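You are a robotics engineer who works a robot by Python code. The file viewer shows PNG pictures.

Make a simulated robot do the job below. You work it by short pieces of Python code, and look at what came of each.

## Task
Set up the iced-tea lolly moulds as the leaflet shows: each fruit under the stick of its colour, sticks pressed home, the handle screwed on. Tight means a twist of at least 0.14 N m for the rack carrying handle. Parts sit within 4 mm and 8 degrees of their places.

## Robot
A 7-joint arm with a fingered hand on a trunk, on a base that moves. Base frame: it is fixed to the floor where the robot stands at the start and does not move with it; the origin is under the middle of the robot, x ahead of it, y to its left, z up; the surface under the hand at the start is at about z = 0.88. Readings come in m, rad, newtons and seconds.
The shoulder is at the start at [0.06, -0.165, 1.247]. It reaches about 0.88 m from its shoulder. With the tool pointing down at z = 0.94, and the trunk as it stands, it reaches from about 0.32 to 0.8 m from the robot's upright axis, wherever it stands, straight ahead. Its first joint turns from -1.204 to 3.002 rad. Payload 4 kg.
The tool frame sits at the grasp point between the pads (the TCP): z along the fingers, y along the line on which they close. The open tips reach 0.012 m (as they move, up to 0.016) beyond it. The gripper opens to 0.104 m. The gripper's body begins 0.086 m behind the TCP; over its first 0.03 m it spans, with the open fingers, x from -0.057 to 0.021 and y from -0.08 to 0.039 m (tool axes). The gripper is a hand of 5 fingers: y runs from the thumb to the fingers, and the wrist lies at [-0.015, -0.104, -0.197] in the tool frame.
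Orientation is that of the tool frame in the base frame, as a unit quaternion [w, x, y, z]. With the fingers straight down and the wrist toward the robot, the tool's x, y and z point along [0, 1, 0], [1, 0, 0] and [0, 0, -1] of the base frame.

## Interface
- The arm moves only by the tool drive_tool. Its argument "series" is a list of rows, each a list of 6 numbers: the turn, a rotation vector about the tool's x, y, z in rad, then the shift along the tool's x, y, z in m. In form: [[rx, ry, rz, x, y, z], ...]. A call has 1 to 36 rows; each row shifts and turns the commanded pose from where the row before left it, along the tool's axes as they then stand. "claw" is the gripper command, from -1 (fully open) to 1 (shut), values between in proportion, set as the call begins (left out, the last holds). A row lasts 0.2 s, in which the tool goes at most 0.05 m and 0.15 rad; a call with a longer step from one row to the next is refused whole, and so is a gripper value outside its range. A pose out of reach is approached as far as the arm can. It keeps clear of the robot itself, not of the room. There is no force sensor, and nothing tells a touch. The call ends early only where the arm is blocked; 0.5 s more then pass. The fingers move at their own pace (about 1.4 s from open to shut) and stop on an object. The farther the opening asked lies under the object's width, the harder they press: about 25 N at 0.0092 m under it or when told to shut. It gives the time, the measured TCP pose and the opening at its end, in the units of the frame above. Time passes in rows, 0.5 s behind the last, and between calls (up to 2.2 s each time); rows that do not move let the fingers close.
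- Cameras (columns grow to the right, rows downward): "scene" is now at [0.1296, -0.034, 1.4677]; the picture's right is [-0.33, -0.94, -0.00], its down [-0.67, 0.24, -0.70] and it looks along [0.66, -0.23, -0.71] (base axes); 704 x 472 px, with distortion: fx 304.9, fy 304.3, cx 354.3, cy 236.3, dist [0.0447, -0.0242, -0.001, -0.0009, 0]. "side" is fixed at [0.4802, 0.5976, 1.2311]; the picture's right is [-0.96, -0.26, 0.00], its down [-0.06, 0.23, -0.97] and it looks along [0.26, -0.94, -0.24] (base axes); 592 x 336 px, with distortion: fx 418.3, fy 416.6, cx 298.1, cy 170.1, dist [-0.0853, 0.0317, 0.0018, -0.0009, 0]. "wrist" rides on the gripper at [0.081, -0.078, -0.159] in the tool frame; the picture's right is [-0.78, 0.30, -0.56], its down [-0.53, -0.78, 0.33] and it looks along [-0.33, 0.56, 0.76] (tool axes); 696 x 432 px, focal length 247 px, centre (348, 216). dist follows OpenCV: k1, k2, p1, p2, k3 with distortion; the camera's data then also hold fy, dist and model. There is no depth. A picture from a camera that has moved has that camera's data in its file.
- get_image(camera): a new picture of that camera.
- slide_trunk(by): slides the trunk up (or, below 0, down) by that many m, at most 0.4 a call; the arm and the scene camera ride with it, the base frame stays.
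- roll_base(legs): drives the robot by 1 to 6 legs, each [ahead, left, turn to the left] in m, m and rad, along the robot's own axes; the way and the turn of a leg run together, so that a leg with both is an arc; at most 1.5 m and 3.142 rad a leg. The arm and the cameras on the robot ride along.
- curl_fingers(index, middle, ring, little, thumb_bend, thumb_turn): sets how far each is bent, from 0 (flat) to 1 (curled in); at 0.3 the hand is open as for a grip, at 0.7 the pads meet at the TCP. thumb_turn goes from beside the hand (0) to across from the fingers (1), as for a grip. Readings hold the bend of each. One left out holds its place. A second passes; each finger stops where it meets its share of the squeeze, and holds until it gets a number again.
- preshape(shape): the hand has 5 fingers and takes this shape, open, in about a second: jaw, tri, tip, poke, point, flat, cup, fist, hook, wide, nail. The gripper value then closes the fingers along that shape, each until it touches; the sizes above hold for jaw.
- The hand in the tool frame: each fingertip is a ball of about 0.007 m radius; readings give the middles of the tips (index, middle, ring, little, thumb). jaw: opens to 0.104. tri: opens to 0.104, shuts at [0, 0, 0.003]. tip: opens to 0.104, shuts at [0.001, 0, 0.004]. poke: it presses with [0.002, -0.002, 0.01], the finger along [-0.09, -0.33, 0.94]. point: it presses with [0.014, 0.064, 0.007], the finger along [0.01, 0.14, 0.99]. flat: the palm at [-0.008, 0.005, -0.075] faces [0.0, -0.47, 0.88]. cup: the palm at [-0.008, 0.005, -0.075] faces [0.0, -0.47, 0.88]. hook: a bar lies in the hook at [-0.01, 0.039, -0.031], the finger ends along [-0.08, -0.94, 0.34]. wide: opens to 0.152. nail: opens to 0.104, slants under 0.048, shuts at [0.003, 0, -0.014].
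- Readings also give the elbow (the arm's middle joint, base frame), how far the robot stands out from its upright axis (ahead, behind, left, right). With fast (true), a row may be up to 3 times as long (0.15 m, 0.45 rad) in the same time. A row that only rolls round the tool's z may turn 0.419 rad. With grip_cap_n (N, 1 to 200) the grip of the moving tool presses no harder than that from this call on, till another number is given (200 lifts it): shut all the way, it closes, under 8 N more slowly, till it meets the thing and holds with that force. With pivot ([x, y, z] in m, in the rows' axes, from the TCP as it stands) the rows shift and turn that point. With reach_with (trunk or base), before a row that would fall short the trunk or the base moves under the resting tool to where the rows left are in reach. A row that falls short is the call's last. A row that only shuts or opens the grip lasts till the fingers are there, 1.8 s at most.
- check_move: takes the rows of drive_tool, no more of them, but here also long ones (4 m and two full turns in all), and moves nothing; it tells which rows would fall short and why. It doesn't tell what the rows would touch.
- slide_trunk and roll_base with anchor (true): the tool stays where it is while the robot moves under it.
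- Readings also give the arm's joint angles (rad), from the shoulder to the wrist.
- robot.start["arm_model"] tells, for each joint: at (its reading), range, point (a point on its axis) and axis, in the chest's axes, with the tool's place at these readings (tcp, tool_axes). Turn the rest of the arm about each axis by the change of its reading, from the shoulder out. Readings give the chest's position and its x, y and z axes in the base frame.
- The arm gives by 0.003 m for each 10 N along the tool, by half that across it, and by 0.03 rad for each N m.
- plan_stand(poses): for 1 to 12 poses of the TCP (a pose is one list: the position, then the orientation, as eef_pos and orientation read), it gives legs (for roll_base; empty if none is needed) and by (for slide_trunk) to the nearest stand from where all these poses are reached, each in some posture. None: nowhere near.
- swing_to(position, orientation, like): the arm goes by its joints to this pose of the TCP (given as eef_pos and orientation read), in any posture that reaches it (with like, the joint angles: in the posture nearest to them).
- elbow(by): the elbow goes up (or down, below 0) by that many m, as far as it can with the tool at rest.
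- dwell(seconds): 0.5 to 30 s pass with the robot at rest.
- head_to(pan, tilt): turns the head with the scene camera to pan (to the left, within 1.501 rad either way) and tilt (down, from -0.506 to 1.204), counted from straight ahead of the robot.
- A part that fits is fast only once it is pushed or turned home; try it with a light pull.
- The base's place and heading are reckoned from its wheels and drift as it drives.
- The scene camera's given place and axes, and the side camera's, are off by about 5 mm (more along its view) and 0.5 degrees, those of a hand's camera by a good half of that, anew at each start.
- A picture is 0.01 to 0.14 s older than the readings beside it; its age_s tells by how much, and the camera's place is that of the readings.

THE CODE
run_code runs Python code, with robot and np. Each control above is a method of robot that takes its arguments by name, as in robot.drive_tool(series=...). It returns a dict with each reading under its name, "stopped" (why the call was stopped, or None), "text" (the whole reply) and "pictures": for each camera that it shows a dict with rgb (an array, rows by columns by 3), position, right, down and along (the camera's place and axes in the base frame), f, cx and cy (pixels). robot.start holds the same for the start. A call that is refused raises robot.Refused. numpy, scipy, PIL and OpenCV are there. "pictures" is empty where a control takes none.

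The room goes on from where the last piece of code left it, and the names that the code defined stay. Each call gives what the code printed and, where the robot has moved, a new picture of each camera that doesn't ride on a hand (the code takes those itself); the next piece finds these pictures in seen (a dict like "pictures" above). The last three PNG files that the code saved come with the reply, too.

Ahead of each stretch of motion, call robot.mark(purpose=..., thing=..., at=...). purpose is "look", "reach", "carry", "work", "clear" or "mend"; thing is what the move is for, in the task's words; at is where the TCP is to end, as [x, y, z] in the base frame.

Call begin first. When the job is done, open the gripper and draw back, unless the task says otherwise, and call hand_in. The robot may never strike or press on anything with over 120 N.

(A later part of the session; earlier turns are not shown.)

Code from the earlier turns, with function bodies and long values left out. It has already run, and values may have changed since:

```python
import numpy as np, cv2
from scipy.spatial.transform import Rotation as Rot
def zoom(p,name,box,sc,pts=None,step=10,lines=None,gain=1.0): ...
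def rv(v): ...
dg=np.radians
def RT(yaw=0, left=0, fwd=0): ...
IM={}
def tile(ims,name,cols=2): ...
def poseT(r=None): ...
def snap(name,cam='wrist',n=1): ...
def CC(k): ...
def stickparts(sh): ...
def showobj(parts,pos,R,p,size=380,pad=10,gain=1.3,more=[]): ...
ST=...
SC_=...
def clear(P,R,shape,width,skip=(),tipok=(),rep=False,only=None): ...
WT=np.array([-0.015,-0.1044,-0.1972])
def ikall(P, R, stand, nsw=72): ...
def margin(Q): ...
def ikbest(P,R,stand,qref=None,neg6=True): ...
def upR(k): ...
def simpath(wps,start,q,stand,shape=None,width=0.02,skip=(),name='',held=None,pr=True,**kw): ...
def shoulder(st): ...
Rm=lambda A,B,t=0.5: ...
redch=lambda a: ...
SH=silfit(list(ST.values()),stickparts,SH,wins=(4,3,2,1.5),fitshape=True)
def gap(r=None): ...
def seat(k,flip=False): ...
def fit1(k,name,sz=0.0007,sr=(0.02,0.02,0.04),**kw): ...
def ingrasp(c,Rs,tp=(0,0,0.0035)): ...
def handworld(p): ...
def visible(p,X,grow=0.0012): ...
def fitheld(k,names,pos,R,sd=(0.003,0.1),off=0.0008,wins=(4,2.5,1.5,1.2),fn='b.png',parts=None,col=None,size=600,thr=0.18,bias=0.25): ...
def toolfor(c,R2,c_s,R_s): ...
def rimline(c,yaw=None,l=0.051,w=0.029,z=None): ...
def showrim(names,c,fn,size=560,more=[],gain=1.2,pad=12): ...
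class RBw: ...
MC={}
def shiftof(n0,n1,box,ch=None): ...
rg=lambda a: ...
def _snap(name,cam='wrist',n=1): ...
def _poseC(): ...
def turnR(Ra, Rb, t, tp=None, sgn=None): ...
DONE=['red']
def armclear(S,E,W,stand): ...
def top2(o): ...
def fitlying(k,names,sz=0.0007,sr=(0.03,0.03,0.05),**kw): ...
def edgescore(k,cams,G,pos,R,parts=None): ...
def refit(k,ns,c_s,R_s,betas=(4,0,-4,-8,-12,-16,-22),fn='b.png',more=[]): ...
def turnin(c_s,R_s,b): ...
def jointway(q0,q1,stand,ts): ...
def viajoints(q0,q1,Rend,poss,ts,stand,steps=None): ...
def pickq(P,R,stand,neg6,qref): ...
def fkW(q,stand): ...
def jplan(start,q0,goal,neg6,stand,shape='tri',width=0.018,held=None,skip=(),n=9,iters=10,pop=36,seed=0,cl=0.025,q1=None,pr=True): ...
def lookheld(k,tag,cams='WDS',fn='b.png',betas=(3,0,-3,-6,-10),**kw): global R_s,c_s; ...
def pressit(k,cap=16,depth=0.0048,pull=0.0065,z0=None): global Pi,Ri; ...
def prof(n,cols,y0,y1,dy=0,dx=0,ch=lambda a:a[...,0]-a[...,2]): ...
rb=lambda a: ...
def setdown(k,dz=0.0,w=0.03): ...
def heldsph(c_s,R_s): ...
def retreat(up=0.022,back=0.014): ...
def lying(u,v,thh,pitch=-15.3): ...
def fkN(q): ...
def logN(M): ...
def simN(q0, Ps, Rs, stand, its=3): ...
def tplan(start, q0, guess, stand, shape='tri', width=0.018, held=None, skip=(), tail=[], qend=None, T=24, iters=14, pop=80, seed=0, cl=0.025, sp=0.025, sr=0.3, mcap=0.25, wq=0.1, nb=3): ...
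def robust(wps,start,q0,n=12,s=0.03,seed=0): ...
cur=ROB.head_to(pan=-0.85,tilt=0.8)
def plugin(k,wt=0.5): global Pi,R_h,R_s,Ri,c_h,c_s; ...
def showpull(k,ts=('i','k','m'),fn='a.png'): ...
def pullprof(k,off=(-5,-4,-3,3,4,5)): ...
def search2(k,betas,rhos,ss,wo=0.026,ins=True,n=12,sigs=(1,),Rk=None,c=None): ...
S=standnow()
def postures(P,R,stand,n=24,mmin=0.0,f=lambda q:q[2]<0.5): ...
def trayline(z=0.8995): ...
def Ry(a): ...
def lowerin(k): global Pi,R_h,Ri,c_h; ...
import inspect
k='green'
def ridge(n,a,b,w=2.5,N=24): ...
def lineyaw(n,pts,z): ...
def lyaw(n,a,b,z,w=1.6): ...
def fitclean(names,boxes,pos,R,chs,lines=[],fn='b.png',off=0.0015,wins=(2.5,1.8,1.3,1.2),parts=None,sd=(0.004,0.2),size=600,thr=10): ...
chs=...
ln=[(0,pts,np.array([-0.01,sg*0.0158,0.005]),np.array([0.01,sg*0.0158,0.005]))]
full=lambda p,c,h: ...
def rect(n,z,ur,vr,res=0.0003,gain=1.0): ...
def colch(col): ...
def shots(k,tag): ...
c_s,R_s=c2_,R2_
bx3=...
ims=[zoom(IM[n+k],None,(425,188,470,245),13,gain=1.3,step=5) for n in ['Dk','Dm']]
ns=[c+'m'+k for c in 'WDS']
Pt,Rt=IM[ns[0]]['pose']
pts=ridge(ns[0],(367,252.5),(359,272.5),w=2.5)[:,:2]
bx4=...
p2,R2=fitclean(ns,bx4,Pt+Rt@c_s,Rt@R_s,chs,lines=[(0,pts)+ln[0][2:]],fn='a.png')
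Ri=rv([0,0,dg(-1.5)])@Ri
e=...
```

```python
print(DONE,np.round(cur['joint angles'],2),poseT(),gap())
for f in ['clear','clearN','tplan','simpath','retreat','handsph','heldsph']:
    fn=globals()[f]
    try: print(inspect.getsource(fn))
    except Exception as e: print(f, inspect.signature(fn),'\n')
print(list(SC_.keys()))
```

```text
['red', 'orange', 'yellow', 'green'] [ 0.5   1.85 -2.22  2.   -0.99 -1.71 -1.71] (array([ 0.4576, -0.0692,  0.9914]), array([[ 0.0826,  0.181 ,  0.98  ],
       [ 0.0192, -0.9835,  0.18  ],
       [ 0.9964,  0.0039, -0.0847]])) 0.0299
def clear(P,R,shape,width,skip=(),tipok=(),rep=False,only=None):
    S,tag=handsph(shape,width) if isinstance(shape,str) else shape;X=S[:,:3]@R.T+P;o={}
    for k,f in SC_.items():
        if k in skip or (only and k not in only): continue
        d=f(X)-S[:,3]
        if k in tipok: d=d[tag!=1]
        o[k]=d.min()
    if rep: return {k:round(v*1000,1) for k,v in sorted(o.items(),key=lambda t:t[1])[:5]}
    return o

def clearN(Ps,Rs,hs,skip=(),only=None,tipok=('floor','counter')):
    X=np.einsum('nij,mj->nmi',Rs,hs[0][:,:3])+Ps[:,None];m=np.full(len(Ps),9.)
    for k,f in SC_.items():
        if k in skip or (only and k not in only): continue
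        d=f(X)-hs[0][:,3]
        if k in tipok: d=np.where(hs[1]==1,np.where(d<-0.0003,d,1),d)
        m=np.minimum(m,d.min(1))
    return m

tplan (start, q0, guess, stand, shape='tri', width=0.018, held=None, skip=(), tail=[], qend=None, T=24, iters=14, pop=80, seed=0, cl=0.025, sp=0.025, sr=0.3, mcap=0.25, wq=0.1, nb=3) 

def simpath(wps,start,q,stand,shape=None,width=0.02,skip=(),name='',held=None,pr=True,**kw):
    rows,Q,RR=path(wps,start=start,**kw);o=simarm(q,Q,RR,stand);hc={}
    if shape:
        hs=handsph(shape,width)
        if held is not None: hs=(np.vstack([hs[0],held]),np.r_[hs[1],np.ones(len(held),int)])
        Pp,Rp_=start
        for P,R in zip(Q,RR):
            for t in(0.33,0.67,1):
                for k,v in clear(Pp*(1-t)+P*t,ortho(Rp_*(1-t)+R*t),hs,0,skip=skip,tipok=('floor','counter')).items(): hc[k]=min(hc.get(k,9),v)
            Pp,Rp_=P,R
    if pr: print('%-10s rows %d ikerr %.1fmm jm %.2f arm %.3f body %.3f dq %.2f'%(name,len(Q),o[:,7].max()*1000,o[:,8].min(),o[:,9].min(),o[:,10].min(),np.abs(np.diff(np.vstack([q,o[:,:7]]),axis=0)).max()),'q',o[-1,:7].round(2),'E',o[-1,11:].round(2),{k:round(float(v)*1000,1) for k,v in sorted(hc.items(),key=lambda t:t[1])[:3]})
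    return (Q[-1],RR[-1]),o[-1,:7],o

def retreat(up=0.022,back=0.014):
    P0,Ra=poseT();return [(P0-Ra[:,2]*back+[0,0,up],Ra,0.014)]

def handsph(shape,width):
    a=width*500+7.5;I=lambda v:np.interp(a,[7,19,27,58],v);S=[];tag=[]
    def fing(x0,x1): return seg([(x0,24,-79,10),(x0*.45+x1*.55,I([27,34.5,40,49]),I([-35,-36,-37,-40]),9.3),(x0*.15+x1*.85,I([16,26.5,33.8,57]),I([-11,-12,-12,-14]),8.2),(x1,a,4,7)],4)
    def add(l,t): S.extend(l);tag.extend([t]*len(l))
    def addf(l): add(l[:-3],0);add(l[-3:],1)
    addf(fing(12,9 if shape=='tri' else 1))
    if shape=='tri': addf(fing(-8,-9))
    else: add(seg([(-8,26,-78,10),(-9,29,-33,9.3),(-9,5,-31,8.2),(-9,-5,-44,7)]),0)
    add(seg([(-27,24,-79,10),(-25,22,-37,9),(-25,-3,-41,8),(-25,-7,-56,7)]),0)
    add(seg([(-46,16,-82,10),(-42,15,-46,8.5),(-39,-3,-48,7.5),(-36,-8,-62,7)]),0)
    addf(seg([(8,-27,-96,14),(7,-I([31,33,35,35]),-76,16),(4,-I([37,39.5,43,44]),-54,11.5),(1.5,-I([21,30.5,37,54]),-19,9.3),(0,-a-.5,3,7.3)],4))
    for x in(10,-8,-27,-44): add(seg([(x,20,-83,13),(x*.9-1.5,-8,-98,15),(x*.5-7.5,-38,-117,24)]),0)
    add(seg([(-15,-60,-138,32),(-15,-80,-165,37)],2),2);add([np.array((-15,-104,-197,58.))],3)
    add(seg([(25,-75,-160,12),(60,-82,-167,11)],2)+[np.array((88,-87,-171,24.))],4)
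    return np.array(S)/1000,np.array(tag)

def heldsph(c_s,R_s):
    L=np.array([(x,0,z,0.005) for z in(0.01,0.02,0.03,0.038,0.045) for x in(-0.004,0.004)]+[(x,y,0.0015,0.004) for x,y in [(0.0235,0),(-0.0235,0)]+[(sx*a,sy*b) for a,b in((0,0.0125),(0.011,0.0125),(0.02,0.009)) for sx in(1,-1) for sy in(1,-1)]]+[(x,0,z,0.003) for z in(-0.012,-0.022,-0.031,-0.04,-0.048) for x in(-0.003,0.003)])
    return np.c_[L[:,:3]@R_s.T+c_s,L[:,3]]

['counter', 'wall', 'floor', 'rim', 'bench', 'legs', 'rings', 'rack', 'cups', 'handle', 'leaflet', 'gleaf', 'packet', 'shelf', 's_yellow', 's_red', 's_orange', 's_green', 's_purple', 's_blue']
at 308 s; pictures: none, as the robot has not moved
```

```python
q0=np.array(cur['joint angles'])
cr=np.array([0.5472,-0.0693,0.9762])
print('blue');print(ST['blue'][0],ST['blue'][1].round(3))
cb,Rb_=ST['blue'][0],upR('blue')
for s_ in (-0.018,-0.025,-0.04):
  for left in (15,25,35,45):
    for fwd in (0,10):
        R=RT(1,left,fwd);P=cb+Rb_[:,2]*s_-R@[0,0,0.0035]
        m,d,q,E=ikbest(P,R,S,q0,neg6=False)
        print(s_,left,fwd,P.round(3),'m %.2f d %.3f'%(m,d),None if q is None else q.round(2),clear(P,R,'tip',0.022,rep=True,skip=['s_blue']))
print('red')
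for yaw,left,fwd in [(-8,0,0),(-8,0,25),(-8,25,0),(-8,25,20),(-8,45,0),(-8,45,20),(-8,60,0),(-98,-20,0),(-98,-35,0),(-98,-50,0)]:
    R=RT(yaw,left,fwd);P=cr+[0,0,0.038]-R@[0,0,0.0035];m,d,q,E=ikbest(P,R,S,q0,neg6=True)
    print(yaw,left,fwd,'m %.2f d %.3f'%(m,d),None if q is None else q.round(2),clear(P,R,'tip',0.028,rep=True,skip=['s_red']))
```

```text
blue
[ 0.8175 -0.2258  0.8975] [[-0.997 -0.076  0.019]
 [-0.033  0.189 -0.981]
 [ 0.071 -0.979 -0.191]]
-0.018 15 0 [ 0.817 -0.207  0.904] m -1.00 d 0.687 None {'rim': np.float64(6.3), 'counter': np.float64(10.7), 'gleaf': np.float64(14.9), 'floor': np.float64(18.3), 'handle': np.float64(29.6)}
-0.018 15 10 [ 0.816 -0.207  0.904] m -1.00 d 0.673 None {'handle': np.float64(5.0), 'rim': np.float64(7.0), 'counter': np.float64(8.5), 'gleaf': np.float64(15.2), 'floor': np.float64(19.3)}
-0.018 25 0 [ 0.817 -0.207  0.904] m -1.00 d 0.666 None {'rim': np.float64(5.1), 'counter': np.float64(10.6), 'floor': np.float64(18.4), 'handle': np.float64(20.0), 'gleaf': np.float64(25.5)}
-0.018 25 10 [ 0.816 -0.207  0.904] m 0.26 d 0.654 [ 1.27  1.19 -2.28  0.42  0.12  0.33  1.63] {'handle': np.float64(-4.1), 'rim': np.float64(5.8), 'counter': np.float64(8.6), 'floor': np.float64(19.0), 'gleaf': np.float64(26.1)}
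-0.018 35 0 [ 0.817 -0.206  0.904] m 0.47 d 0.649 [ 1.3   0.75  2.09  0.51 -1.19 -0.48 -1.62] {'rim': np.float64(3.7), 'counter': np.float64(10.5), 'handle': np.float64(15.4), 'floor': np.float64(17.8), 'legs': np.float64(24.8)}
-0.018 35 10 [ 0.816 -0.206  0.904] m 0.27 d 0.638 [ 1.38  0.78  2.3   0.65 -0.81 -0.54 -2.24] {'handle': np.float64(-13.7), 'rim': np.float64(4.4), 'counter': np.float64(8.9), 'floor': np.float64(18.4), 'legs': np.float64(25.5)}
-0.018 45 0 [ 0.817 -0.206  0.903] m 0.50 d 0.637 [ 0.82  0.63  1.1   0.66 -0.34 -0.6  -1.21] {'bench': np.float64(0.3), 'rim': np.float64(1.7), 'legs': np.float64(9.6), 'counter': np.float64(10.4), 'floor': np.float64(16.4)}
-0.018 45 10 [ 0.816 -0.206  0.903] m 0.35 d 0.627 [ 1.21  0.61  1.96  0.76 -0.34 -0.55 -2.33] {'handle': np.float64(-9.4), 'rim': np.float64(2.4), 'counter': np.float64(9.2), 'bench': np.float64(9.9), 'legs': np.float64(10.0)}
-0.025 15 0 [ 0.817 -0.2    0.906] m -1.00 d 0.682 None {'rim': np.float64(0.8), 'counter': np.float64(12.1), 'floor': np.float64(13.8), 'gleaf': np.float64(21.8), 'handle': np.float64(30.1)}
-0.025 15 10 [ 0.816 -0.2    0.906] m -1.00 d 0.668 None {'rim': np.float64(1.4), 'handle': np.float64(5.6), 'counter': np.float64(9.8), 'floor': np.float64(14.2), 'gleaf': np.float64(22.1)}
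-0.025 25 0 [ 0.817 -0.2    0.905] m 0.15 d 0.661 [ 0.96  1.02 -0.28  0.19  0.98 -0.65 -0.94] {'rim': np.float64(0.4), 'counter': np.float64(11.9), 'floor': np.float64(13.8), 'handle': np.float64(22.2), 'gleaf': np.float64(32.4)}
-0.025 25 10 [ 0.816 -0.2    0.905] m 0.29 d 0.649 [ 1.29  1.24 -2.18  0.51 -0.1   0.28  1.74] {'handle': np.float64(-2.8), 'rim': np.float64(0.9), 'counter': np.float64(10.0), 'floor': np.float64(14.6), 'gleaf': np.float64(33.0)}
-0.025 35 0 [ 0.817 -0.199  0.905] m 0.50 d 0.644 [ 1.13  0.67  1.64  0.58 -0.74 -0.62 -1.48] {'rim': np.float64(-0.3), 'counter': np.float64(11.8), 'floor': np.float64(13.9), 'handle': np.float64(19.7), 'legs': np.float64(19.8)}
-0.025 35 10 [ 0.816 -0.199  0.905] m 0.32 d 0.633 [ 1.38  0.73  2.23  0.7  -0.74 -0.57 -2.25] {'handle': np.float64(-9.4), 'rim': np.float64(0.4), 'counter': np.float64(10.2), 'floor': np.float64(14.7), 'legs': np.float64(20.4)}
-0.025 45 0 [ 0.817 -0.199  0.905] m 0.50 d 0.633 [ 1.07  1.24 -1.58  0.71  0.79 -0.42  0.26] {'rim': np.float64(-0.9), 'bench': np.float64(1.4), 'legs': np.float64(5.4), 'counter': np.float64(11.8), 'floor': np.float64(13.5)}
-0.025 45 10 [ 0.816 -0.199  0.905] m 0.42 d 0.623 [ 1.23  0.58  1.97  0.81 -0.33 -0.57 -2.35] {'handle': np.float64(-2.7), 'rim': np.float64(-0.1), 'bench': np.float64(6.1), 'legs': np.float64(6.1), 'counter': np.float64(10.5)}
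-0.04 15 0 [ 0.817 -0.186  0.909] m -1.00 d 0.671 None {'rim': np.float64(-2.0), 'floor': np.float64(10.9), 'counter': np.float64(15.0), 'handle': np.float64(32.3), 'gleaf': np.float64(36.5)}
-0.04 15 10 [ 0.816 -0.186  0.909] m 0.32 d 0.657 [ 0.78  1.16 -0.63  0.35  1.82 -0.62 -1.07] {'rim': np.float64(-4.3), 'handle': np.float64(8.4), 'floor': np.float64(8.8), 'counter': np.float64(12.7), 'legs': np.float64(34.9)}
-0.04 25 0 [ 0.817 -0.185  0.908] m 0.45 d 0.650 [ 0.75  1.11 -0.43  0.48  1.09 -0.68 -0.66] {'rim': np.float64(-2.2), 'floor': np.float64(10.7), 'counter': np.float64(14.8), 'bench': np.float64(24.3), 'legs': np.float64(24.4)}
-0.04 25 10 [ 0.816 -0.185  0.908] m 0.37 d 0.638 [ 1.36  0.75  2.14  0.65 -0.84 -0.7  -1.93] {'rim': np.float64(-4.2), 'handle': np.float64(1.2), 'floor': np.float64(9.0), 'counter': np.float64(12.8), 'legs': np.float64(22.4)}
-0.04 35 0 [ 0.817 -0.185  0.908] m 0.50 d 0.634 [ 0.81  1.24 -1.    0.7   1.04 -0.51 -0.19] {'rim': np.float64(-2.3), 'floor': np.float64(10.6), 'bench': np.float64(10.9), 'legs': np.float64(11.1), 'counter': np.float64(14.7)}
-0.04 35 10 [ 0.816 -0.185  0.908] m 0.45 d 0.623 [ 1.37  0.65  2.11  0.81 -0.63 -0.63 -2.23] {'rim': np.float64(-3.9), 'handle': np.float64(1.5), 'floor': np.float64(9.3), 'legs': np.float64(9.7), 'bench': np.float64(9.8)}
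-0.04 45 0 [ 0.817 -0.184  0.908] m 0.50 d 0.623 [ 0.94  1.27 -1.34  0.81  0.67 -0.5   0.27] {'bench': np.float64(-2.6), 'legs': np.float64(-2.4), 'rim': np.float64(-2.4), 'floor': np.float64(10.5), 'counter': np.float64(14.6)}
-0.04 45 10 [ 0.816 -0.184  0.908] m 0.50 d 0.612 [ 0.78  0.51  1.26  0.89 -0.   -0.66 -1.63] {'rim': np.float64(-3.6), 'legs': np.float64(-2.9), 'bench': np.float64(-2.7), 'floor': np.float64(9.7), 'handle': np.float64(11.9)}
red
-8 0 0 m 0.50 d 0.424 [ 1.83  0.5   1.74  1.87 -1.1  -1.48 -2.02] {'cups': np.float64(30.4), 's_green': np.float64(38.0), 's_orange': np.float64(41.7), 'rack': np.float64(62.2), 'handle': np.float64(99.4)}
-8 0 25 m 0.50 d 0.394 [-0.12  0.38  1.47  1.99  0.97 -1.5  -0.59] {'s_green': np.float64(18.2), 'cups': np.float64(21.5), 's_orange': np.float64(45.4), 'rack': np.float64(53.6), 'handle': np.float64(109.2)}
-8 25 0 m 0.40 d 0.360 [ 1.17  0.19  1.55  2.11 -0.55 -1.59 -1.84] {'cups': np.float64(30.0), 's_green': np.float64(39.7), 's_orange': np.float64(59.5), 'rack': np.float64(61.8), 'handle': np.float64(105.1)}
-8 25 20 m 0.34 d 0.344 [ 0.03  0.27  1.38  2.17  0.59 -1.51 -0.91] {'cups': np.float64(24.1), 's_green': np.float64(26.0), 'rack': np.float64(56.0), 's_orange': np.float64(58.3), 'handle': np.float64(110.0)}
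-8 45 0 m 0.29 d 0.329 [ 2.12  2.26 -2.11  2.22  0.32 -1.37  0.24] {'cups': np.float64(29.8), 's_green': np.float64(41.4), 's_orange': np.float64(59.1), 'rack': np.float64(61.6), 'handle': np.float64(106.8)}
-8 45 20 m 0.25 d 0.317 [ 1.5   2.31 -1.97  2.26 -0.07 -0.8   0.84] {'cups': np.float64(25.6), 's_green': np.float64(28.5), 's_orange': np.float64(57.2), 'rack': np.float64(57.4), 'handle': np.float64(110.9)}
-8 60 0 m 0.27 d 0.322 [ 2.02  2.15 -2.26  2.25  0.02 -1.46  0.38] {'cups': np.float64(29.7), 's_green': np.float64(42.7), 's_orange': np.float64(58.8), 'rack': np.float64(61.6), 'packet': np.float64(100.6)}
-98 -20 0 m 0.38 d 0.355 [ 0.7   0.16  1.27  2.13 -0.69 -1.59  0.33] {'s_green': np.float64(20.4), 'cups': np.float64(30.1), 's_orange': np.float64(38.7), 'rack': np.float64(62.6), 's_yellow': np.float64(115.3)}
-98 -35 0 m 0.28 d 0.327 [ 1.79  2.28 -1.94  2.23  0.48 -1.36  2.33] {'s_green': np.float64(6.2), 'cups': np.float64(30.3), 's_orange': np.float64(40.1), 'rack': np.float64(62.8), 's_yellow': np.float64(115.5)}
-98 -50 0 m 0.24 d 0.315 [ 0.25  2.19 -1.38  2.27  0.03 -1.03 -2.52] {'s_green': np.float64(-8.0), 'cups': np.float64(28.5), 's_orange': np.float64(41.6), 'rack': np.float64(60.8), 's_yellow': np.float64(115.4)}
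at 308 s; pictures: none, as the robot has not moved
```

```python
import dis,io
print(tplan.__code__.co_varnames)
st0=poseT();ex=retreat(0.02,0.025);st1,q1,_=simpath(ex,st0,q0,S,'tip',0.03,name='exit')
for yaw,left,fwd in [(-8,10,5),(-8,25,10)]:
    R=RT(yaw,left,fwd);P=cr+[0,0,0.039]-R@[0,0,0.0035]
    postures(P,R,S,n=18,mmin=0.15)
    print()
postures(cb+Rb_[:,2]*-0.018,RT(1,33,2),S,n=18,mmin=0.1)
```

```text
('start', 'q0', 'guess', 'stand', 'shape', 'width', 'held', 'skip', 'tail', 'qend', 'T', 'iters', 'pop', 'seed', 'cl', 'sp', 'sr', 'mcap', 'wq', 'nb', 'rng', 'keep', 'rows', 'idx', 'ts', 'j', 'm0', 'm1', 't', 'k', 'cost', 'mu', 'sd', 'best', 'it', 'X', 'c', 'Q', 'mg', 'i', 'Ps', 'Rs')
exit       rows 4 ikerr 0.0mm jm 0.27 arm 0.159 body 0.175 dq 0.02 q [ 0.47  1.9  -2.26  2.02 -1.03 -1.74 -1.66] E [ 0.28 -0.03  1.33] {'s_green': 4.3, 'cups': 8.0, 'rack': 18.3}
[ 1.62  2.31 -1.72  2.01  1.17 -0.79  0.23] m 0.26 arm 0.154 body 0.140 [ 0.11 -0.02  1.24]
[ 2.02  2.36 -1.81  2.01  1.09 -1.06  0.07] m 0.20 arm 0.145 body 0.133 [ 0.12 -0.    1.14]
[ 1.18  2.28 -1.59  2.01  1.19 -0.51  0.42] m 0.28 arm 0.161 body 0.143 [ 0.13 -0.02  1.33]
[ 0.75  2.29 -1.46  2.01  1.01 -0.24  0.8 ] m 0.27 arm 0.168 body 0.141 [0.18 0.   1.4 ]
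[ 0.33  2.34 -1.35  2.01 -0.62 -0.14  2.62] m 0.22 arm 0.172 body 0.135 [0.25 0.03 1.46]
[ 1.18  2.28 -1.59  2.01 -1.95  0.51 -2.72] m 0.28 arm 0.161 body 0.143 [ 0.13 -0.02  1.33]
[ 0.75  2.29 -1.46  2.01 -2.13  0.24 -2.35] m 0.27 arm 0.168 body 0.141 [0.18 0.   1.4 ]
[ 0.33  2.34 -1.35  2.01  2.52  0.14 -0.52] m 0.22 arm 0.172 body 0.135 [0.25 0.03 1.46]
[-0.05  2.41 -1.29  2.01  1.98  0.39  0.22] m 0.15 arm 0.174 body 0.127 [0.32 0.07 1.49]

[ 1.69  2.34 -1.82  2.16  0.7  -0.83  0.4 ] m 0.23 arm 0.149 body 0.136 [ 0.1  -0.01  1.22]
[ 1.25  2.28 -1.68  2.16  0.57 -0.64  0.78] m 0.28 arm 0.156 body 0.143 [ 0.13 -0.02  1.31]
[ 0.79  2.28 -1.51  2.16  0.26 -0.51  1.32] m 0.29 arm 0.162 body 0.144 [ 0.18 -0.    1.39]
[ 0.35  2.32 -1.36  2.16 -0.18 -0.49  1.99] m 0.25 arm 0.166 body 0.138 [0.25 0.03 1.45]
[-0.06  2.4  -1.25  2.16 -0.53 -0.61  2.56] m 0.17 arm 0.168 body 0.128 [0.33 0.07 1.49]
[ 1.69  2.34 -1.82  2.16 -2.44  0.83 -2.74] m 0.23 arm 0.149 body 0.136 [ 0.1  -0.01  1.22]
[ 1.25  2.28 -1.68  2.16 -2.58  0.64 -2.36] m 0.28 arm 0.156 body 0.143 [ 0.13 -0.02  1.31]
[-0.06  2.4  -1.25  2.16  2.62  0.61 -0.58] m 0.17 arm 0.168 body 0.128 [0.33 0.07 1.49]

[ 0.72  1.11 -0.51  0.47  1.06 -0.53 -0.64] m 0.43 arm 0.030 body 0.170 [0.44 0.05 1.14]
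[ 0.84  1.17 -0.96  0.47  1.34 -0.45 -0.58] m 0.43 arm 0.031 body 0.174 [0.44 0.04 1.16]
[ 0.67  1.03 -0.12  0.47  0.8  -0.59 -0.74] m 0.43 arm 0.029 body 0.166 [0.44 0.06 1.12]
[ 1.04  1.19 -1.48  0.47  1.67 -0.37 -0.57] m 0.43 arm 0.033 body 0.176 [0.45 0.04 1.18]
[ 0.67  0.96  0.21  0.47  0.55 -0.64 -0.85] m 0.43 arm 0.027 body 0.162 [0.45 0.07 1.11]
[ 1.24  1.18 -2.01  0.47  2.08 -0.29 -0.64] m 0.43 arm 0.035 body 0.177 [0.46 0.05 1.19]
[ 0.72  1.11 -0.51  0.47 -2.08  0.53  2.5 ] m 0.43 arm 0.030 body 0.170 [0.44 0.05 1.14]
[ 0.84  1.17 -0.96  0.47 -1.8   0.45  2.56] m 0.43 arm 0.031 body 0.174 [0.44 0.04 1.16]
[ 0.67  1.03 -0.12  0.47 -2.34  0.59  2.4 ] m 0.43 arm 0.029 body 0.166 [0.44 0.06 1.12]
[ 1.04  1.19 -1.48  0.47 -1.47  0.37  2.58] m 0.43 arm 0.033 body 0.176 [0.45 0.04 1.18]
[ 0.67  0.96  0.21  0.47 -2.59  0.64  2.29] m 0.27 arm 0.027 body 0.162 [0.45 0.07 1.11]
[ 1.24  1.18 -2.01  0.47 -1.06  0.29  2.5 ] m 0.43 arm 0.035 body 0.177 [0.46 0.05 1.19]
at 308 s; pictures: none, as the robot has not moved
```

```python
qb=np.array([0.84,1.17,-0.96,0.47,1.34,-0.45,-0.58]);wq=np.array([1,1,0.7,1,0.5,0.7,0.4]);res=[]
for yaw in (-8,-98):
  for left in range(-70,71,10):
    for fwd in range(-40,71,10):
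        R=RT(yaw,left,fwd);P=cr+[0,0,0.04]-R@[0,0,0.0035]
        o=clear(P,R,'tip',0.028,skip=['s_red']);m=min(o.values())
        if m<0.008: continue
        d,Q,E=ikall(P,R,S,36)
        if not len(Q): continue
        ok=(margin(Q)>0.22)&(Q[:,2]<0.5)&(Q[:,5]<-0.3)
        if not ok.any(): continue
        Q=Q[ok];c=np.linalg.norm((Q-q1)*wq,axis=1)+np.linalg.norm((Q-qb)*wq,axis=1);i=c.argmin()
        ang=np.degrees(Rot.from_matrix(R@st1[1].T).magnitude()+Rot.from_matrix(R@RT(1,33,2).T).magnitude())
        res.append((c[i],ang,yaw,left,fwd,round(m*1e3,1),Q[i].round(2)))
print(np.linalg.norm((q1-qb)*wq),np.degrees(Rot.from_matrix(st1[1]@RT(1,33,2).T).magnitude()))
for r in sorted(res,key=lambda t:t[0])[:8]: print(np.round(r[:2],2),*r[2:])
print()
for r in [r for r in sorted(res,key=lambda t:t[0]) if r[2]==-8][:6]: print(np.round(r[:2],2),*r[2:])
```

```text
2.5107755448629456 133.08242019433044
[  3.16 139.84] -8 -40 30 8.6 [ 0.4   2.09 -1.8   1.69 -1.71 -1.08 -2.  ]
[  3.24 156.1 ] -98 -60 -40 13.6 [ 0.22  2.15 -1.69  1.87 -1.45 -0.88 -1.24]
[  3.26 137.99] -8 -30 30 10.8 [ 0.43  2.15 -1.78  1.77 -1.68 -0.97 -2.2 ]
[  3.3  185.17] -8 0 -40 18.1 [ 1.    1.83 -1.22  1.41  1.75 -1.44  0.03]
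[  3.3  186.92] -8 -10 -40 18.5 [ 0.87  1.83 -1.18  1.27  1.99 -1.42 -0.14]
[  3.31 184.99] -8 10 -40 18.1 [ 0.73  1.86 -1.03  1.52  1.64 -1.39  0.17]
[  3.32 186.67] -8 20 -40 18.5 [ 0.81  1.83 -1.06  1.62  1.42 -1.48  0.32]
[  3.34 190.47] -8 30 -40 19.4 [ 0.87  1.78 -1.11  1.69  1.22 -1.59  0.44]

[  3.16 139.84] -8 -40 30 8.6 [ 0.4   2.09 -1.8   1.69 -1.71 -1.08 -2.  ]
[  3.26 137.99] -8 -30 30 10.8 [ 0.43  2.15 -1.78  1.77 -1.68 -0.97 -2.2 ]
[  3.3  185.17] -8 0 -40 18.1 [ 1.    1.83 -1.22  1.41  1.75 -1.44  0.03]
[  3.3  186.92] -8 -10 -40 18.5 [ 0.87  1.83 -1.18  1.27  1.99 -1.42 -0.14]
[  3.31 184.99] -8 10 -40 18.1 [ 0.73  1.86 -1.03  1.52  1.64 -1.39  0.17]
[  3.32 186.67] -8 20 -40 18.5 [ 0.81  1.83 -1.06  1.62  1.42 -1.48  0.32]
at 308 s; pictures: none, as the robot has not moved
```

```python
Rbl=RT(1,32,2);Pbl=cb+Rb_[:,2]*-0.018-Rbl@[0,0,0.0035]
def tryred(yaw,left,fwd,pr=True):
    R=RT(yaw,left,fwd);P=cr+[0,0,0.04]-R@[0,0,0.0035];Hh=P-R[:,2]*0.03
    w=ex+[(np.array([0.445,-0.065,1.055]),Rm(st1[1],R,0.12),0.03),(np.array([0.485,-0.065,1.085]),Rm(st1[1],R,0.55)),(Hh,R),(P,R,0.012)]
    s2,q2,o=simpath(w,st0,q0,S,'tip',0.028,name='red %d %d %d'%(yaw,left,fwd),pr=pr)
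    R2=rv([0,0,dg(7)])@R
    w2=[(P,R2),(Hh,R2,0.02),(np.array([0.66,-0.10,1.08]),Rm(R2,Rbl,0.6)),(np.array([0.79,-0.16,1.0]),Rbl),(Pbl-Rbl[:,2]*0.05,Rbl)]
    s3,q3,o2=simpath(w2,s2,q2,S,'tip',0.028,name='   blue',pr=pr)
    return w,w2,o,o2
for a in [(-8,0,15),(-8,15,15),(-8,-20,20),(-8,30,20),(-8,0,-15),(-8,20,-15)]:
    tryred(*a)
```

```text
red -8 0 15 rows 20 ikerr 0.0mm jm 0.12 arm 0.157 body 0.125 dq 0.12 q [-0.25  2.37 -1.39  1.96 -1.31 -0.86 -2.62] E [0.37 0.08 1.47] {'s_green': 3.5, 's_red': 7.1, 'cups': 7.2}
   blue    rows 14 ikerr 95.9mm jm 0.02 arm 0.135 body 0.118 dq 0.20 q [-1.13  2.24 -0.44  0.84 -1.85 -0.21 -1.98] E [0.5  0.1  1.32] {'s_red': 5.9, 'cups': 27.3, 's_green': 27.8}
red -8 15 15 rows 21 ikerr 1.2mm jm 0.02 arm 0.160 body 0.117 dq 0.12 q [-0.46  2.46 -1.28  2.1  -0.96 -0.94 -2.98] E [0.41 0.12 1.47] {'s_green': 3.6, 's_red': 7.3, 'cups': 7.3}
   blue    rows 14 ikerr 91.3mm jm 0.02 arm 0.128 body 0.118 dq 0.29 q [-1.13  2.23 -0.41  0.83 -1.91 -0.2  -1.96] E [0.5  0.09 1.32] {'s_red': 6.2, 'cups': 27.5, 's_green': 27.7}
red -8 -20 20 rows 18 ikerr 0.0mm jm 0.26 arm 0.141 body 0.141 dq 0.12 q [-0.08  2.22 -1.52  1.8  -1.58 -1.02 -2.23] E [0.33 0.03 1.44] {'s_green': 3.4, 's_red': 5.8, 'cups': 7.1}
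   blue    rows 14 ikerr 94.2mm jm 0.02 arm 0.130 body 0.126 dq 0.23 q [-1.13  2.24 -0.43  0.83 -1.87 -0.21 -1.97] E [0.5  0.1  1.32] {'s_red': 5.0, 's_green': 22.2, 's_orange': 23.0}
red -8 30 20 rows 23 ikerr 81.5mm jm 0.02 arm 0.142 body 0.121 dq 0.25 q [-1.04  2.55 -1.17  2.2  -0.57 -1.41 -2.98] E [0.52 0.17 1.38] {'s_green': 3.8, 's_red': 6.6, 'cups': 7.5}
   blue    rows 14 ikerr 207.2mm jm 0.02 arm 0.106 body 0.126 dq 0.48 q [-1.13  1.85  0.55  0.81 -1.33  0.31 -2.98] E [0.43 0.02 1.28] {'s_red': 5.7, 's_green': 23.7, 'cups': 26.4}
red -8 0 -15 rows 22 ikerr 21.4mm jm 0.02 arm 0.160 body 0.119 dq 0.13 q [-0.59  2.52 -1.2   1.73 -2.   -0.68 -1.7 ] E [0.44 0.14 1.47] {'s_green': 3.7, 's_red': 7.2, 'cups': 7.4}
   blue    rows 12 ikerr 82.7mm jm 0.02 arm 0.115 body 0.121 dq 0.27 q [-1.13  2.2  -0.36  0.83 -2.04 -0.17 -1.88] E [0.49 0.09 1.32] {'s_red': 7.6, 'cups': 26.7, 's_blue': 30.4}
red -8 20 -15 rows 23 ikerr 78.0mm jm 0.02 arm 0.161 body 0.110 dq 0.16 q [-0.33  2.52 -1.03  1.94 -2.07  0.   -1.84] E [0.39 0.13 1.5 ] {'s_green': 3.9, 's_red': 6.6, 'cups': 7.6}
   blue    rows 12 ikerr 75.7mm jm 0.02 arm 0.114 body 0.112 dq 0.26 q [-1.13  2.18 -0.31  0.83 -2.18 -0.15 -1.8 ] E [0.49 0.08 1.31] {'s_red': 7.3, 'cups': 26.7, 's_blue': 30.4}
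at 308 s; pictures: none, as the robot has not moved
```

```python
import time
def plan2(st,q,Pe,Re,qe,mids,shape='tip',width=0.028,tail=[],skip=(),held=None,**kw):
    ts=[(i+1)/(len(mids)+1) for i in range(len(mids))]
    jw=jointway(q,qe,S,ts);guess=[(np.array(m,float),r) for m,(p,r) in zip(mids,jw)]+[(Pe,Re)]
    return tplan(st,q,guess,S,shape,width,held,skip,tail,qe,**kw)
Rr=RT(-8,20,10);Pr=cr+[0,0,0.04]-Rr@[0,0,0.0035];Hr=Pr-Rr[:,2]*0.035
qr=pickq(Hr,Rr,S,True,np.array([0.79,2.2,-1.55,2.1,0.3,-0.6,1.2]));print(qr)
for p,r in jointway(q1,qr,S,[0.25,0.5,0.75]): print(p.round(3),r[:,2].round(2),r[:,1].round(2))
t0=time.time()
w=plan2(st1,q1,Hr,Rr,qr,[(0.43,-0.06,1.05),(0.46,-0.05,1.08),(0.50,-0.05,1.085)],tail=[(Pr,Rr)])
print(time.time()-t0,len(w))
s2,q2,o=simpath(ex+w,st0,q0,S,'tip',0.028,name='red')
```

```text
[ 0.9463  2.3606 -1.4744  2.1814  0.6743 -0.4687  0.9297]
[ 0.456 -0.158  1.034] [ 0.9  -0.34  0.27] [-0.1  -0.77 -0.63]
[ 0.449 -0.197  1.028] [ 0.42 -0.87  0.24] [ 0.22 -0.16 -0.96]
[ 0.471 -0.157  1.01 ] [-0.02 -0.94 -0.35] [ 0.82  0.19 -0.54]
tplan cost 1.326 qend [ 1.04  2.29 -1.6   2.12  0.57 -0.47  0.95] margin 0.21 path [[0.437, -0.104, 1.058], [0.447, -0.124, 1.093], [0.474, -0.127, 1.118], [0.505, -0.119, 1.118], [0.533, -0.105, 1.103], [0.55, -0.087, 1.086], [0.551, -0.07, 1.069], [0.542, -0.056, 1.052]]
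5.465490818023682 12
red        rows 37 ikerr 0.0mm jm 0.21 arm 0.160 body 0.133 dq 0.14 q [ 0.96  2.36 -1.48  2.18  0.68 -0.47  0.92] E [0.13 0.   1.38] {'s_green': 4.4, 'cups': 8.1, 'rack': 19.5}
at 308 s; pictures: none, as the robot has not moved
```

```python
out={}
for a in [(-8,-30,25),(-8,-40,25),(-98,-25,0),(-98,-25,-20),(-98,-30,20)]:
    R=RT(*a);P=cr+[0,0,0.04]-R@[0,0,0.0035];Hh=P-R[:,2]*0.03
    w=ex+[(np.array([0.445,-0.068,1.058]),Rm(st1[1],R,0.2),0.03),(np.array([0.49,-0.07,1.075]),Rm(st1[1],R,0.7)),(Hh,R),(P,R,0.012)]
    s2,q2,o=simpath(w,st0,q0,S,'tip',0.028,name=str(a));print('    ',clear(P,R,'tip',0.028,rep=True,skip=['s_red']))
    out[a]=(w,s2,q2,P,R,Hh)
```

```text
(-8, -30, 25) rows 16 ikerr 0.0mm jm 0.26 arm 0.130 body 0.148 dq 0.10 q [ 0.03  2.13 -1.61  1.73 -1.6  -1.13 -2.12] E [0.32 0.01 1.41] {'s_green': 3.6, 's_red': 5.6, 'cups': 7.3}
     {'s_orange': np.float64(15.7), 's_green': np.float64(16.0), 'cups': np.float64(24.6), 'rack': np.float64(56.7), 's_yellow': np.float64(83.4)}
(-8, -40, 25) rows 15 ikerr 0.0mm jm 0.26 arm 0.124 body 0.153 dq 0.11 q [ 0.09  2.07 -1.65  1.65 -1.67 -1.2  -1.92] E [0.31 0.   1.39] {'s_green': 3.5, 's_red': 6.0, 'cups': 7.2}
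     {'s_orange': np.float64(9.5), 's_green': np.float64(13.8), 'cups': np.float64(25.4), 'rack': np.float64(57.6), 's_yellow': np.float64(70.8)}
(-98, -25, 0) rows 15 ikerr 85.9mm jm 0.02 arm 0.160 body 0.107 dq 0.24 q [-0.45  2.55 -1.02  2.17  0.4  -0.47 -2.48] E [0.42 0.14 1.49] {'s_green': 3.4, 's_red': 5.2, 'cups': 7.1}
     {'s_green': np.float64(16.4), 'cups': np.float64(32.2), 's_orange': np.float64(39.6), 'rack': np.float64(64.7), 's_yellow': np.float64(116.2)}
(-98, -25, -20) rows 15 ikerr 13.5mm jm 0.02 arm 0.160 body 0.106 dq 0.21 q [-0.24  2.48 -1.22  2.01 -1.02 -0.16 -1.31] E [0.37 0.11 1.5 ] {'s_red': 1.7, 's_green': 3.4, 'cups': 7.1}
     {'s_green': np.float64(17.9), 's_orange': np.float64(25.0), 'cups': np.float64(25.5), 'rack': np.float64(58.0), 's_yellow': np.float64(103.8)}
(-98, -30, 20) rows 15 ikerr 0.0mm jm 0.06 arm 0.160 body 0.124 dq 0.28 q [-0.3   2.27 -0.78  2.22  0.74 -1.23 -2.84] E [0.39 0.07 1.44] {'s_red': 1.4, 's_green': 3.5, 'cups': 7.2}
     {'s_green': np.float64(14.2), 'cups': np.float64(25.8), 's_orange': np.float64(48.5), 'rack': np.float64(58.3), 'rim': np.float64(116.5)}
at 308 s; pictures: none, as the robot has not moved
```

```python
for a in [(-8,-30,10),(-8,-35,15),(-8,-28,18)]:
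    R=RT(*a);P=cr+[0,0,0.04]-R@[0,0,0.0035];Hh=P-R[:,2]*0.03
    w=ex+[(np.array([0.445,-0.068,1.058]),Rm(st1[1],R,0.2),0.03),(np.array([0.49,-0.072,1.075]),Rm(st1[1],R,0.7)),(Hh,R),(P,R,0.012)]
    s2,q2,o=simpath(w,st0,q0,S,'tip',0.028,name=str(a));print('    ',clear(P,R,'tip',0.028,rep=True,skip=['s_red']))
    out[a]=(w,s2,q2,P,R,Hh)
w,s2,q2,P,R,Hh=out[(-8,-30,10)]
R2=rv([0,0,dg(7)])@R
s3,q3,o=simpath([(P,R2),(Hh,R2,0.02)],s2,q2,S)
Hb=Pbl-Rbl[:,2]*0.06
for qref in ([0.84,1.17,-0.96,0.6,1.34,-0.45,-0.58],[0.7,1.1,-0.2,0.6,0.8,-0.6,-0.7]):
    qe=pickq(Hb,Rbl,S,True,np.array(qref));print(qe)
    for p,r in jointway(q3,qe,S,[0.25,0.5,0.75]): print(p.round(3),r[:,2].round(2),r[:,1].round(2))
    wb=plan2(s3,q3,Hb,Rbl,qe,[(0.6,-0.07,1.08),(0.68,-0.07,1.09),(0.76,-0.1,1.05)],tail=[(Pbl,Rbl)])
    s4,q4,o=simpath(wb+[(Pbl,Rbl)],s3,q3,S,'tip',0.024,name='blue')
```

```text
(-8, -30, 10) rows 17 ikerr 0.0mm jm 0.26 arm 0.145 body 0.145 dq 0.11 q [-0.13  2.17 -1.48  1.61 -1.87 -1.06 -1.81] E [0.34 0.03 1.42] {'s_green': 3.9, 'cups': 7.6, 's_red': 7.8}
     {'s_orange': np.float64(10.7), 's_green': np.float64(29.0), 'cups': np.float64(29.6), 'rack': np.float64(61.5), 's_yellow': np.float64(77.0)}
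(-8, -35, 15) rows 16 ikerr 0.0mm jm 0.26 arm 0.137 body 0.149 dq 0.12 q [-0.04  2.12 -1.55  1.6  -1.82 -1.12 -1.82] E [0.33 0.02 1.41] {'s_green': 3.7, 's_orange': 6.7, 's_red': 7.3}
     {'s_orange': np.float64(7.0), 's_green': np.float64(24.2), 'cups': np.float64(28.1), 'rack': np.float64(60.1), 's_yellow': np.float64(71.3)}
(-8, -28, 18) rows 17 ikerr 0.0mm jm 0.26 arm 0.138 body 0.146 dq 0.10 q [-0.05  2.17 -1.54  1.7  -1.7  -1.06 -2.02] E [0.33 0.02 1.42] {'s_green': 3.8, 's_red': 6.9, 'cups': 7.5}
     {'s_orange': np.float64(14.7), 's_green': np.float64(22.6), 'cups': np.float64(26.8), 'rack': np.float64(58.8), 's_yellow': np.float64(82.8)}
           rows 4 ikerr 0.0mm jm 0.39 arm 0.146 body 0.156 dq 0.06 q [-0.15  2.17 -1.5   1.49 -1.99 -1.2  -1.74] E [0.35 0.03 1.42] {}
[ 0.8784  1.3607 -1.0771  0.8582  1.1307 -0.5654 -0.1682]
[ 0.682 -0.193  1.14 ] [ 0.91  0.4  -0.14] [ 0.42 -0.88  0.2 ]
[ 0.678 -0.325  1.162] [ 0.73 -0.35  0.59] [ 0.09 -0.81 -0.59]
[ 0.682 -0.337  1.035] [ 0.05 -0.99  0.14] [ 0.62 -0.08 -0.78]
tplan cost 1.457 qend [ 0.77  1.15 -0.73  0.48  1.23 -0.5  -0.61] margin 0.41 path [[0.582, -0.09, 1.077], [0.625, -0.098, 1.095], [0.667, -0.104, 1.103], [0.697, -0.105, 1.103], [0.723, -0.113, 1.083], [0.749, -0.126, 1.052], [0.78, -0.147, 1.009], [0.814, -0.175, 0.955]]
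blue       rows 44 ikerr 0.0mm jm 0.40 arm 0.034 body 0.156 dq 0.23 q [ 0.77  1.14 -0.71  0.48  1.22 -0.51 -0.61] E [0.44 0.04 1.15] {'rim': 4.2, 's_blue': 5.6, 'handle': 9.9}
[ 0.4525  1.188  -0.187   0.8582  0.818  -0.75   -0.3723]
[ 0.729 -0.127  1.149] [ 0.84  0.54 -0.08] [ 0.54 -0.8   0.27]
[ 0.753 -0.249  1.208] [ 0.67 -0.19  0.72] [ 0.26 -0.84 -0.47]
[ 0.736 -0.303  1.086] [ 0.04 -0.97  0.24] [ 0.68 -0.14 -0.72]
tplan cost 1.447 qend [ 0.7   1.1  -0.41  0.48  1.02 -0.56 -0.67] margin 0.41 path [[0.591, -0.077, 1.077], [0.634, -0.078, 1.095], [0.671, -0.084, 1.102], [0.699, -0.09, 1.097], [0.726, -0.105, 1.07], [0.756, -0.123, 1.036], [0.786, -0.146, 0.998], [0.814, -0.175, 0.955]]
blue       rows 44 ikerr 0.0mm jm 0.40 arm 0.033 body 0.156 dq 0.21 q [ 0.7   1.1  -0.42  0.48  1.02 -0.56 -0.66] E [0.44 0.05 1.14] {'rim': 4.2, 's_blue': 5.6, 'handle': 9.9}
at 308 s; pictures: none, as the robot has not moved
```

```python
def natq(P,R,stand):
    d,Q,E=ikall(P,R,stand,72)
    if not len(Q): return -1,d,None
    a,b=armclear(shoulder(stand),E,P+R@WT,stand);m=np.minimum.reduce([margin(Q),a*10,b*10]);ok=(Q[:,2]<0.3)&(Q[:,4]+Q[:,6]+Q[:,2]<-3.5)
    m=np.where(ok,m,-9);i=m.argmax();return m[i],d,Q[i]
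for dS in ([0,0,0,0],[0.0,-0.1,0,0],[0,-0.2,0,0],[0,-0.3,0,0],[0,-0.2,-0.3,0],[0,0,0,-0.08],[0,-0.2,0,0.08]):
    St=np.array(S)+dS;res=[]
    for s_ in (-0.018,-0.045):
      for yaw in (-12,0,10):
        for left in (0,10,20,30,35,40):
            for fwd in (-10,0,5,10):
                R=RT(yaw,left,fwd);P=cb+Rb_[:,2]*s_-R@[0,0,0.0035];o=clear(P,R,'tip',0.022,skip=['s_blue','rim','counter','floor'])
                if min(o.values())<0.008: continue
                m,d,q=natq(P,R,St)
                if q is not None and m>-1: res.append((round(m,2),s_,yaw,left,fwd,round(d,3),q.round(2),top2(o)))
    print(dS)
    for r in sorted(res,key=lambda t:-t[0])[:3]: print('   ',*r)
    for r in [r for r in sorted(res,key=lambda t:-t[0]) if r[2]==0][:2]: print('   0:',*r)
```

```text
[0, 0, 0, 0]
    0.39 -0.018 -12 35 10 0.637 [ 1.32  1.23 -2.1   0.67 -2.18  0.26 -2.54] handle 9.0 bench 11.0
    0.26 -0.045 -12 30 5 0.631 [ 1.5   1.22 -2.3   0.72 -1.84  0.35 -2.73] legs 8.7 bench 8.7
    0.19 -0.018 -12 35 5 0.645 [ 1.41  1.14 -2.35  0.57 -1.72  0.29 -2.81] bench 18.2 legs 18.6
   0: -0.02 -0.045 0 35 0 0.631 [ 1.61  1.18 -2.58  0.73 -1.58  0.24 -3.02] bench 8.5 legs 8.6
   0: -0.04 -0.018 0 40 0 0.643 [ 1.46  1.14 -2.49  0.6  -1.59  0.21 -3.04] bench 12.2 legs 17.0
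[0.0, -0.1, 0, 0]
    0.54 -0.045 -12 30 0 0.59 [ 1.49  1.26 -2.03  1.06 -2.25  0.73 -2.45] bench 10.5 legs 10.5
    0.53 -0.018 -12 35 0 0.602 [ 1.43  1.23 -2.    0.98 -2.3   0.72 -2.47] legs 19.6 bench 19.7
    0.52 -0.045 -12 20 5 0.584 [ 1.42  1.35 -1.92  1.1  -2.18  0.56 -2.48] legs 19.6 bench 19.7
   0: 0.47 -0.045 0 35 0 0.577 [ 1.49  1.31 -2.04  1.14 -2.38  0.62 -2.54] bench 8.5 legs 8.6
   0: 0.44 -0.045 0 30 5 0.573 [ 1.34  1.38 -1.84  1.17 -2.38  0.51 -2.56] bench 13.9 legs 13.9
[0, -0.2, 0, 0]
    0.6 -0.045 -12 20 0 0.552 [ 1.48  1.28 -1.92  1.29 -2.26  0.84 -2.3 ] legs 21.5 bench 21.6
    0.6 -0.045 -12 35 -10 0.582 [ 1.48  1.08 -1.96  1.11 -2.23  1.11 -2.4 ] legs 9.0 bench 9.0
    0.59 -0.045 -12 10 0 0.557 [ 1.39  1.33 -1.78  1.26 -2.09  0.72 -2.41] legs 31.8 bench 32.1
   0: 0.5 -0.018 0 40 -10 0.571 [ 1.46  1.15 -1.99  1.18 -2.36  0.98 -2.5 ] legs 17.3 bench 17.5
   0: 0.5 -0.045 0 35 -10 0.562 [ 1.51  1.16 -2.    1.23 -2.29  0.98 -2.5 ] bench 10.2 legs 10.3
[0, -0.3, 0, 0]
    0.61 -0.045 -12 30 -10 0.559 [ 1.44  1.01 -1.83  1.25 -2.25  1.25 -2.27] legs 14.3 bench 14.4
    0.61 -0.045 -12 35 -10 0.563 [ 1.48  0.96 -1.94  1.23 -2.26  1.29 -2.24] legs 9.0 bench 9.0
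    0.6 -0.018 -12 30 -10 0.565 [ 1.45  1.04 -1.87  1.21 -2.23  1.19 -2.3 ] gleaf 25.0 legs 31.9
   0: 0.57 -0.045 0 30 -10 0.541 [ 1.45  1.09 -1.85  1.35 -2.29  1.13 -2.39] bench 16.5 legs 16.6
   0: 0.55 -0.018 0 35 -10 0.547 [ 1.52  1.07 -2.01  1.32 -2.32  1.1  -2.36] legs 24.5 bench 24.6
[0, -0.2, -0.3, 0]
    0.59 -0.045 -12 20 0 0.583 [ 1.46  0.83 -1.88  1.1  -2.22  0.85 -2.37] legs 21.5 bench 21.6
    0.55 -0.045 -12 10 0 0.587 [ 1.5   0.88 -1.93  1.08 -2.    0.7  -2.45] legs 31.8 bench 32.1
    0.52 -0.045 -12 0 5 0.58 [ 1.51  0.95 -1.98  1.12 -1.9   0.49 -2.42] gleaf 18.8 handle 24.0
   0: 0.51 -0.045 0 30 0 0.571 [ 1.5   0.84 -1.98  1.18 -2.35  0.79 -2.44] bench 14.8 legs 14.9
   0: 0.47 -0.045 0 20 5 0.566 [ 1.54  0.91 -2.05  1.21 -2.26  0.58 -2.41] handle 18.5 legs 26.0
[0, 0, 0, -0.08]
    0.23 -0.018 -12 35 10 0.617 [ 1.76  1.34 -2.34  0.85 -2.11  0.41 -2.74] handle 9.0 bench 11.0
    0.14 -0.045 -12 30 5 0.615 [ 1.85  1.32 -2.37  0.87 -1.91  0.53 -2.86] legs 8.7 bench 8.7
    0.13 -0.018 -12 35 5 0.627 [ 1.79  1.26 -2.44  0.77 -1.88  0.46 -2.87] bench 18.2 legs 18.6
   0: 0.12 -0.045 0 30 5 0.614 [-1.03  2.13 -0.32  0.88 -2.58 -0.15 -1.53] bench 13.9 legs 13.9
   0: 0.04 -0.045 0 20 5 0.634 [-1.11  2.05 -0.17  0.7  -2.82 -0.38 -1.26] handle 18.5 legs 26.0
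[0, -0.2, 0, 0.08]
    0.66 -0.045 -12 10 0 0.583 [ 1.21  1.22 -1.8   1.11 -2.14  0.54 -2.29] legs 31.8 bench 32.1
    0.63 -0.045 -12 30 -10 0.606 [ 1.27  1.01 -1.88  0.94 -2.19  0.92 -2.37] legs 14.3 bench 14.4
    0.61 -0.018 -12 35 -10 0.618 [ 1.23  0.97 -1.88  0.85 -2.23  0.92 -2.4 ] legs 25.6 bench 25.7
   0: 0.56 -0.045 0 20 0 0.575 [ 1.3   1.21 -1.96  1.16 -2.3   0.51 -2.33] legs 27.1 bench 27.2
   0: 0.55 -0.018 0 20 0 0.588 [ 1.29  1.21 -1.98  1.07 -2.21  0.43 -2.42] gleaf 19.9 handle 24.7
at 308 s; pictures: none, as the robot has not moved
```

```python
res=[]
for s_ in (-0.017,-0.046):
  for yaw in (-24,-20,-16,-12,-8):
    for left in (20,25,30,35,40):
        for fwd in (2,5,8,11,14,18):
            R=RT(yaw,left,fwd);P=cb+Rb_[:,2]*s_-R@[0,0,0.0035];o=clear(P,R,'tip',0.022,skip=['s_blue','rim','counter','floor'])
            if min(o.values())<0.008: continue
            m,d,q=natq(P,R,S)
            if q is not None and m>0: res.append((round(min(m/0.3,min(o.values())/0.018),2),round(m,2),s_,yaw,left,fwd,round(d,3),q.round(2),top2(o),'y',(Rb_.T@R[:,1]).round(2)))
for y in (-8,-12,-16,-20,-24):
    for r in [r for r in sorted(res,key=lambda t:-t[0]) if r[3]==y][:3]: print(*r)
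snap('Sb','scene',8);snap('Db','side',8)
tile([showobj(stickparts(SH),cb,Rb_,CC(n),size=600,pad=14) for n in ['Sb','Db','Wi2green','Whgreen']],'a.png')
```

```text
0.49 0.15 -0.046 -8 30 5 0.63 [ 1.52  1.23 -2.33  0.74 -1.76  0.29 -2.85] legs 9.9 bench 9.9 y [0.98 0.17 0.1 ]
0.49 0.27 -0.046 -8 30 8 0.625 [ 1.45  1.28 -2.18  0.79 -1.97  0.27 -2.73] bench 8.8 legs 8.8 y [0.98 0.21 0.06]
0.16 0.05 -0.017 -8 35 5 0.644 [ 1.42  1.16 -2.37  0.58 -1.61  0.23 -2.96] handle 15.0 bench 18.2 y [0.98 0.16 0.09]
0.75 0.33 -0.017 -12 35 8 0.64 [ 1.37  1.19 -2.24  0.62 -1.98  0.27 -2.64] bench 13.4 handle 14.0 y [0.97 0.21 0.12]
0.63 0.32 -0.046 -12 25 11 0.625 [ 1.45  1.3  -2.2   0.78 -1.92  0.22 -2.68] bench 11.3 legs 11.3 y [0.96 0.27 0.11]
0.59 0.18 -0.017 -12 35 5 0.646 [ 1.4   1.14 -2.35  0.56 -1.7   0.29 -2.82] bench 18.0 legs 19.4 y [0.97 0.17 0.16]
0.79 0.24 -0.017 -16 35 5 0.648 [ 1.38  1.11 -2.33  0.52 -1.73  0.35 -2.75] legs 17.7 bench 17.9 y [0.96 0.19 0.23]
0.75 0.39 -0.017 -16 35 8 0.642 [ 1.31  1.18 -2.09  0.6  -2.06  0.36 -2.61] bench 13.4 legs 17.0 y [0.96 0.22 0.19]
0.73 0.22 -0.046 -16 20 11 0.629 [ 1.46  1.28 -2.21  0.75 -1.69  0.24 -2.78] legs 14.2 bench 14.3 y [0.94 0.29 0.19]
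0.95 0.29 -0.017 -20 30 8 0.647 [ 1.35  1.14 -2.23  0.53 -1.75  0.34 -2.72] legs 21.4 bench 21.7 y [0.93 0.24 0.26]
0.9 0.44 -0.017 -20 30 11 0.642 [ 1.31  1.2  -2.1   0.61 -2.03  0.32 -2.53] handle 16.3 legs 20.4 y [0.93 0.28 0.23]
0.9 0.27 -0.017 -20 35 5 0.652 [ 1.32  1.08 -2.19  0.46 -1.8   0.43 -2.73] legs 16.5 bench 16.7 y [0.94 0.2  0.29]
1.11 0.35 -0.017 -24 30 8 0.65 [ 1.33  1.11 -2.21  0.49 -1.77  0.4  -2.65] legs 20.0 bench 20.2 y [0.91 0.25 0.33]
1.03 0.5 -0.017 -24 30 11 0.644 [ 1.25  1.18 -1.95  0.58 -2.11  0.41 -2.51] legs 18.6 bench 18.8 y [0.91 0.29 0.29]
0.98 0.38 -0.017 -24 25 11 0.646 [ 1.32  1.18 -2.12  0.56 -1.82  0.33 -2.62] handle 17.6 gleaf 24.3 y [0.9 0.3 0.3]
at 308 s; pictures: a.png
```

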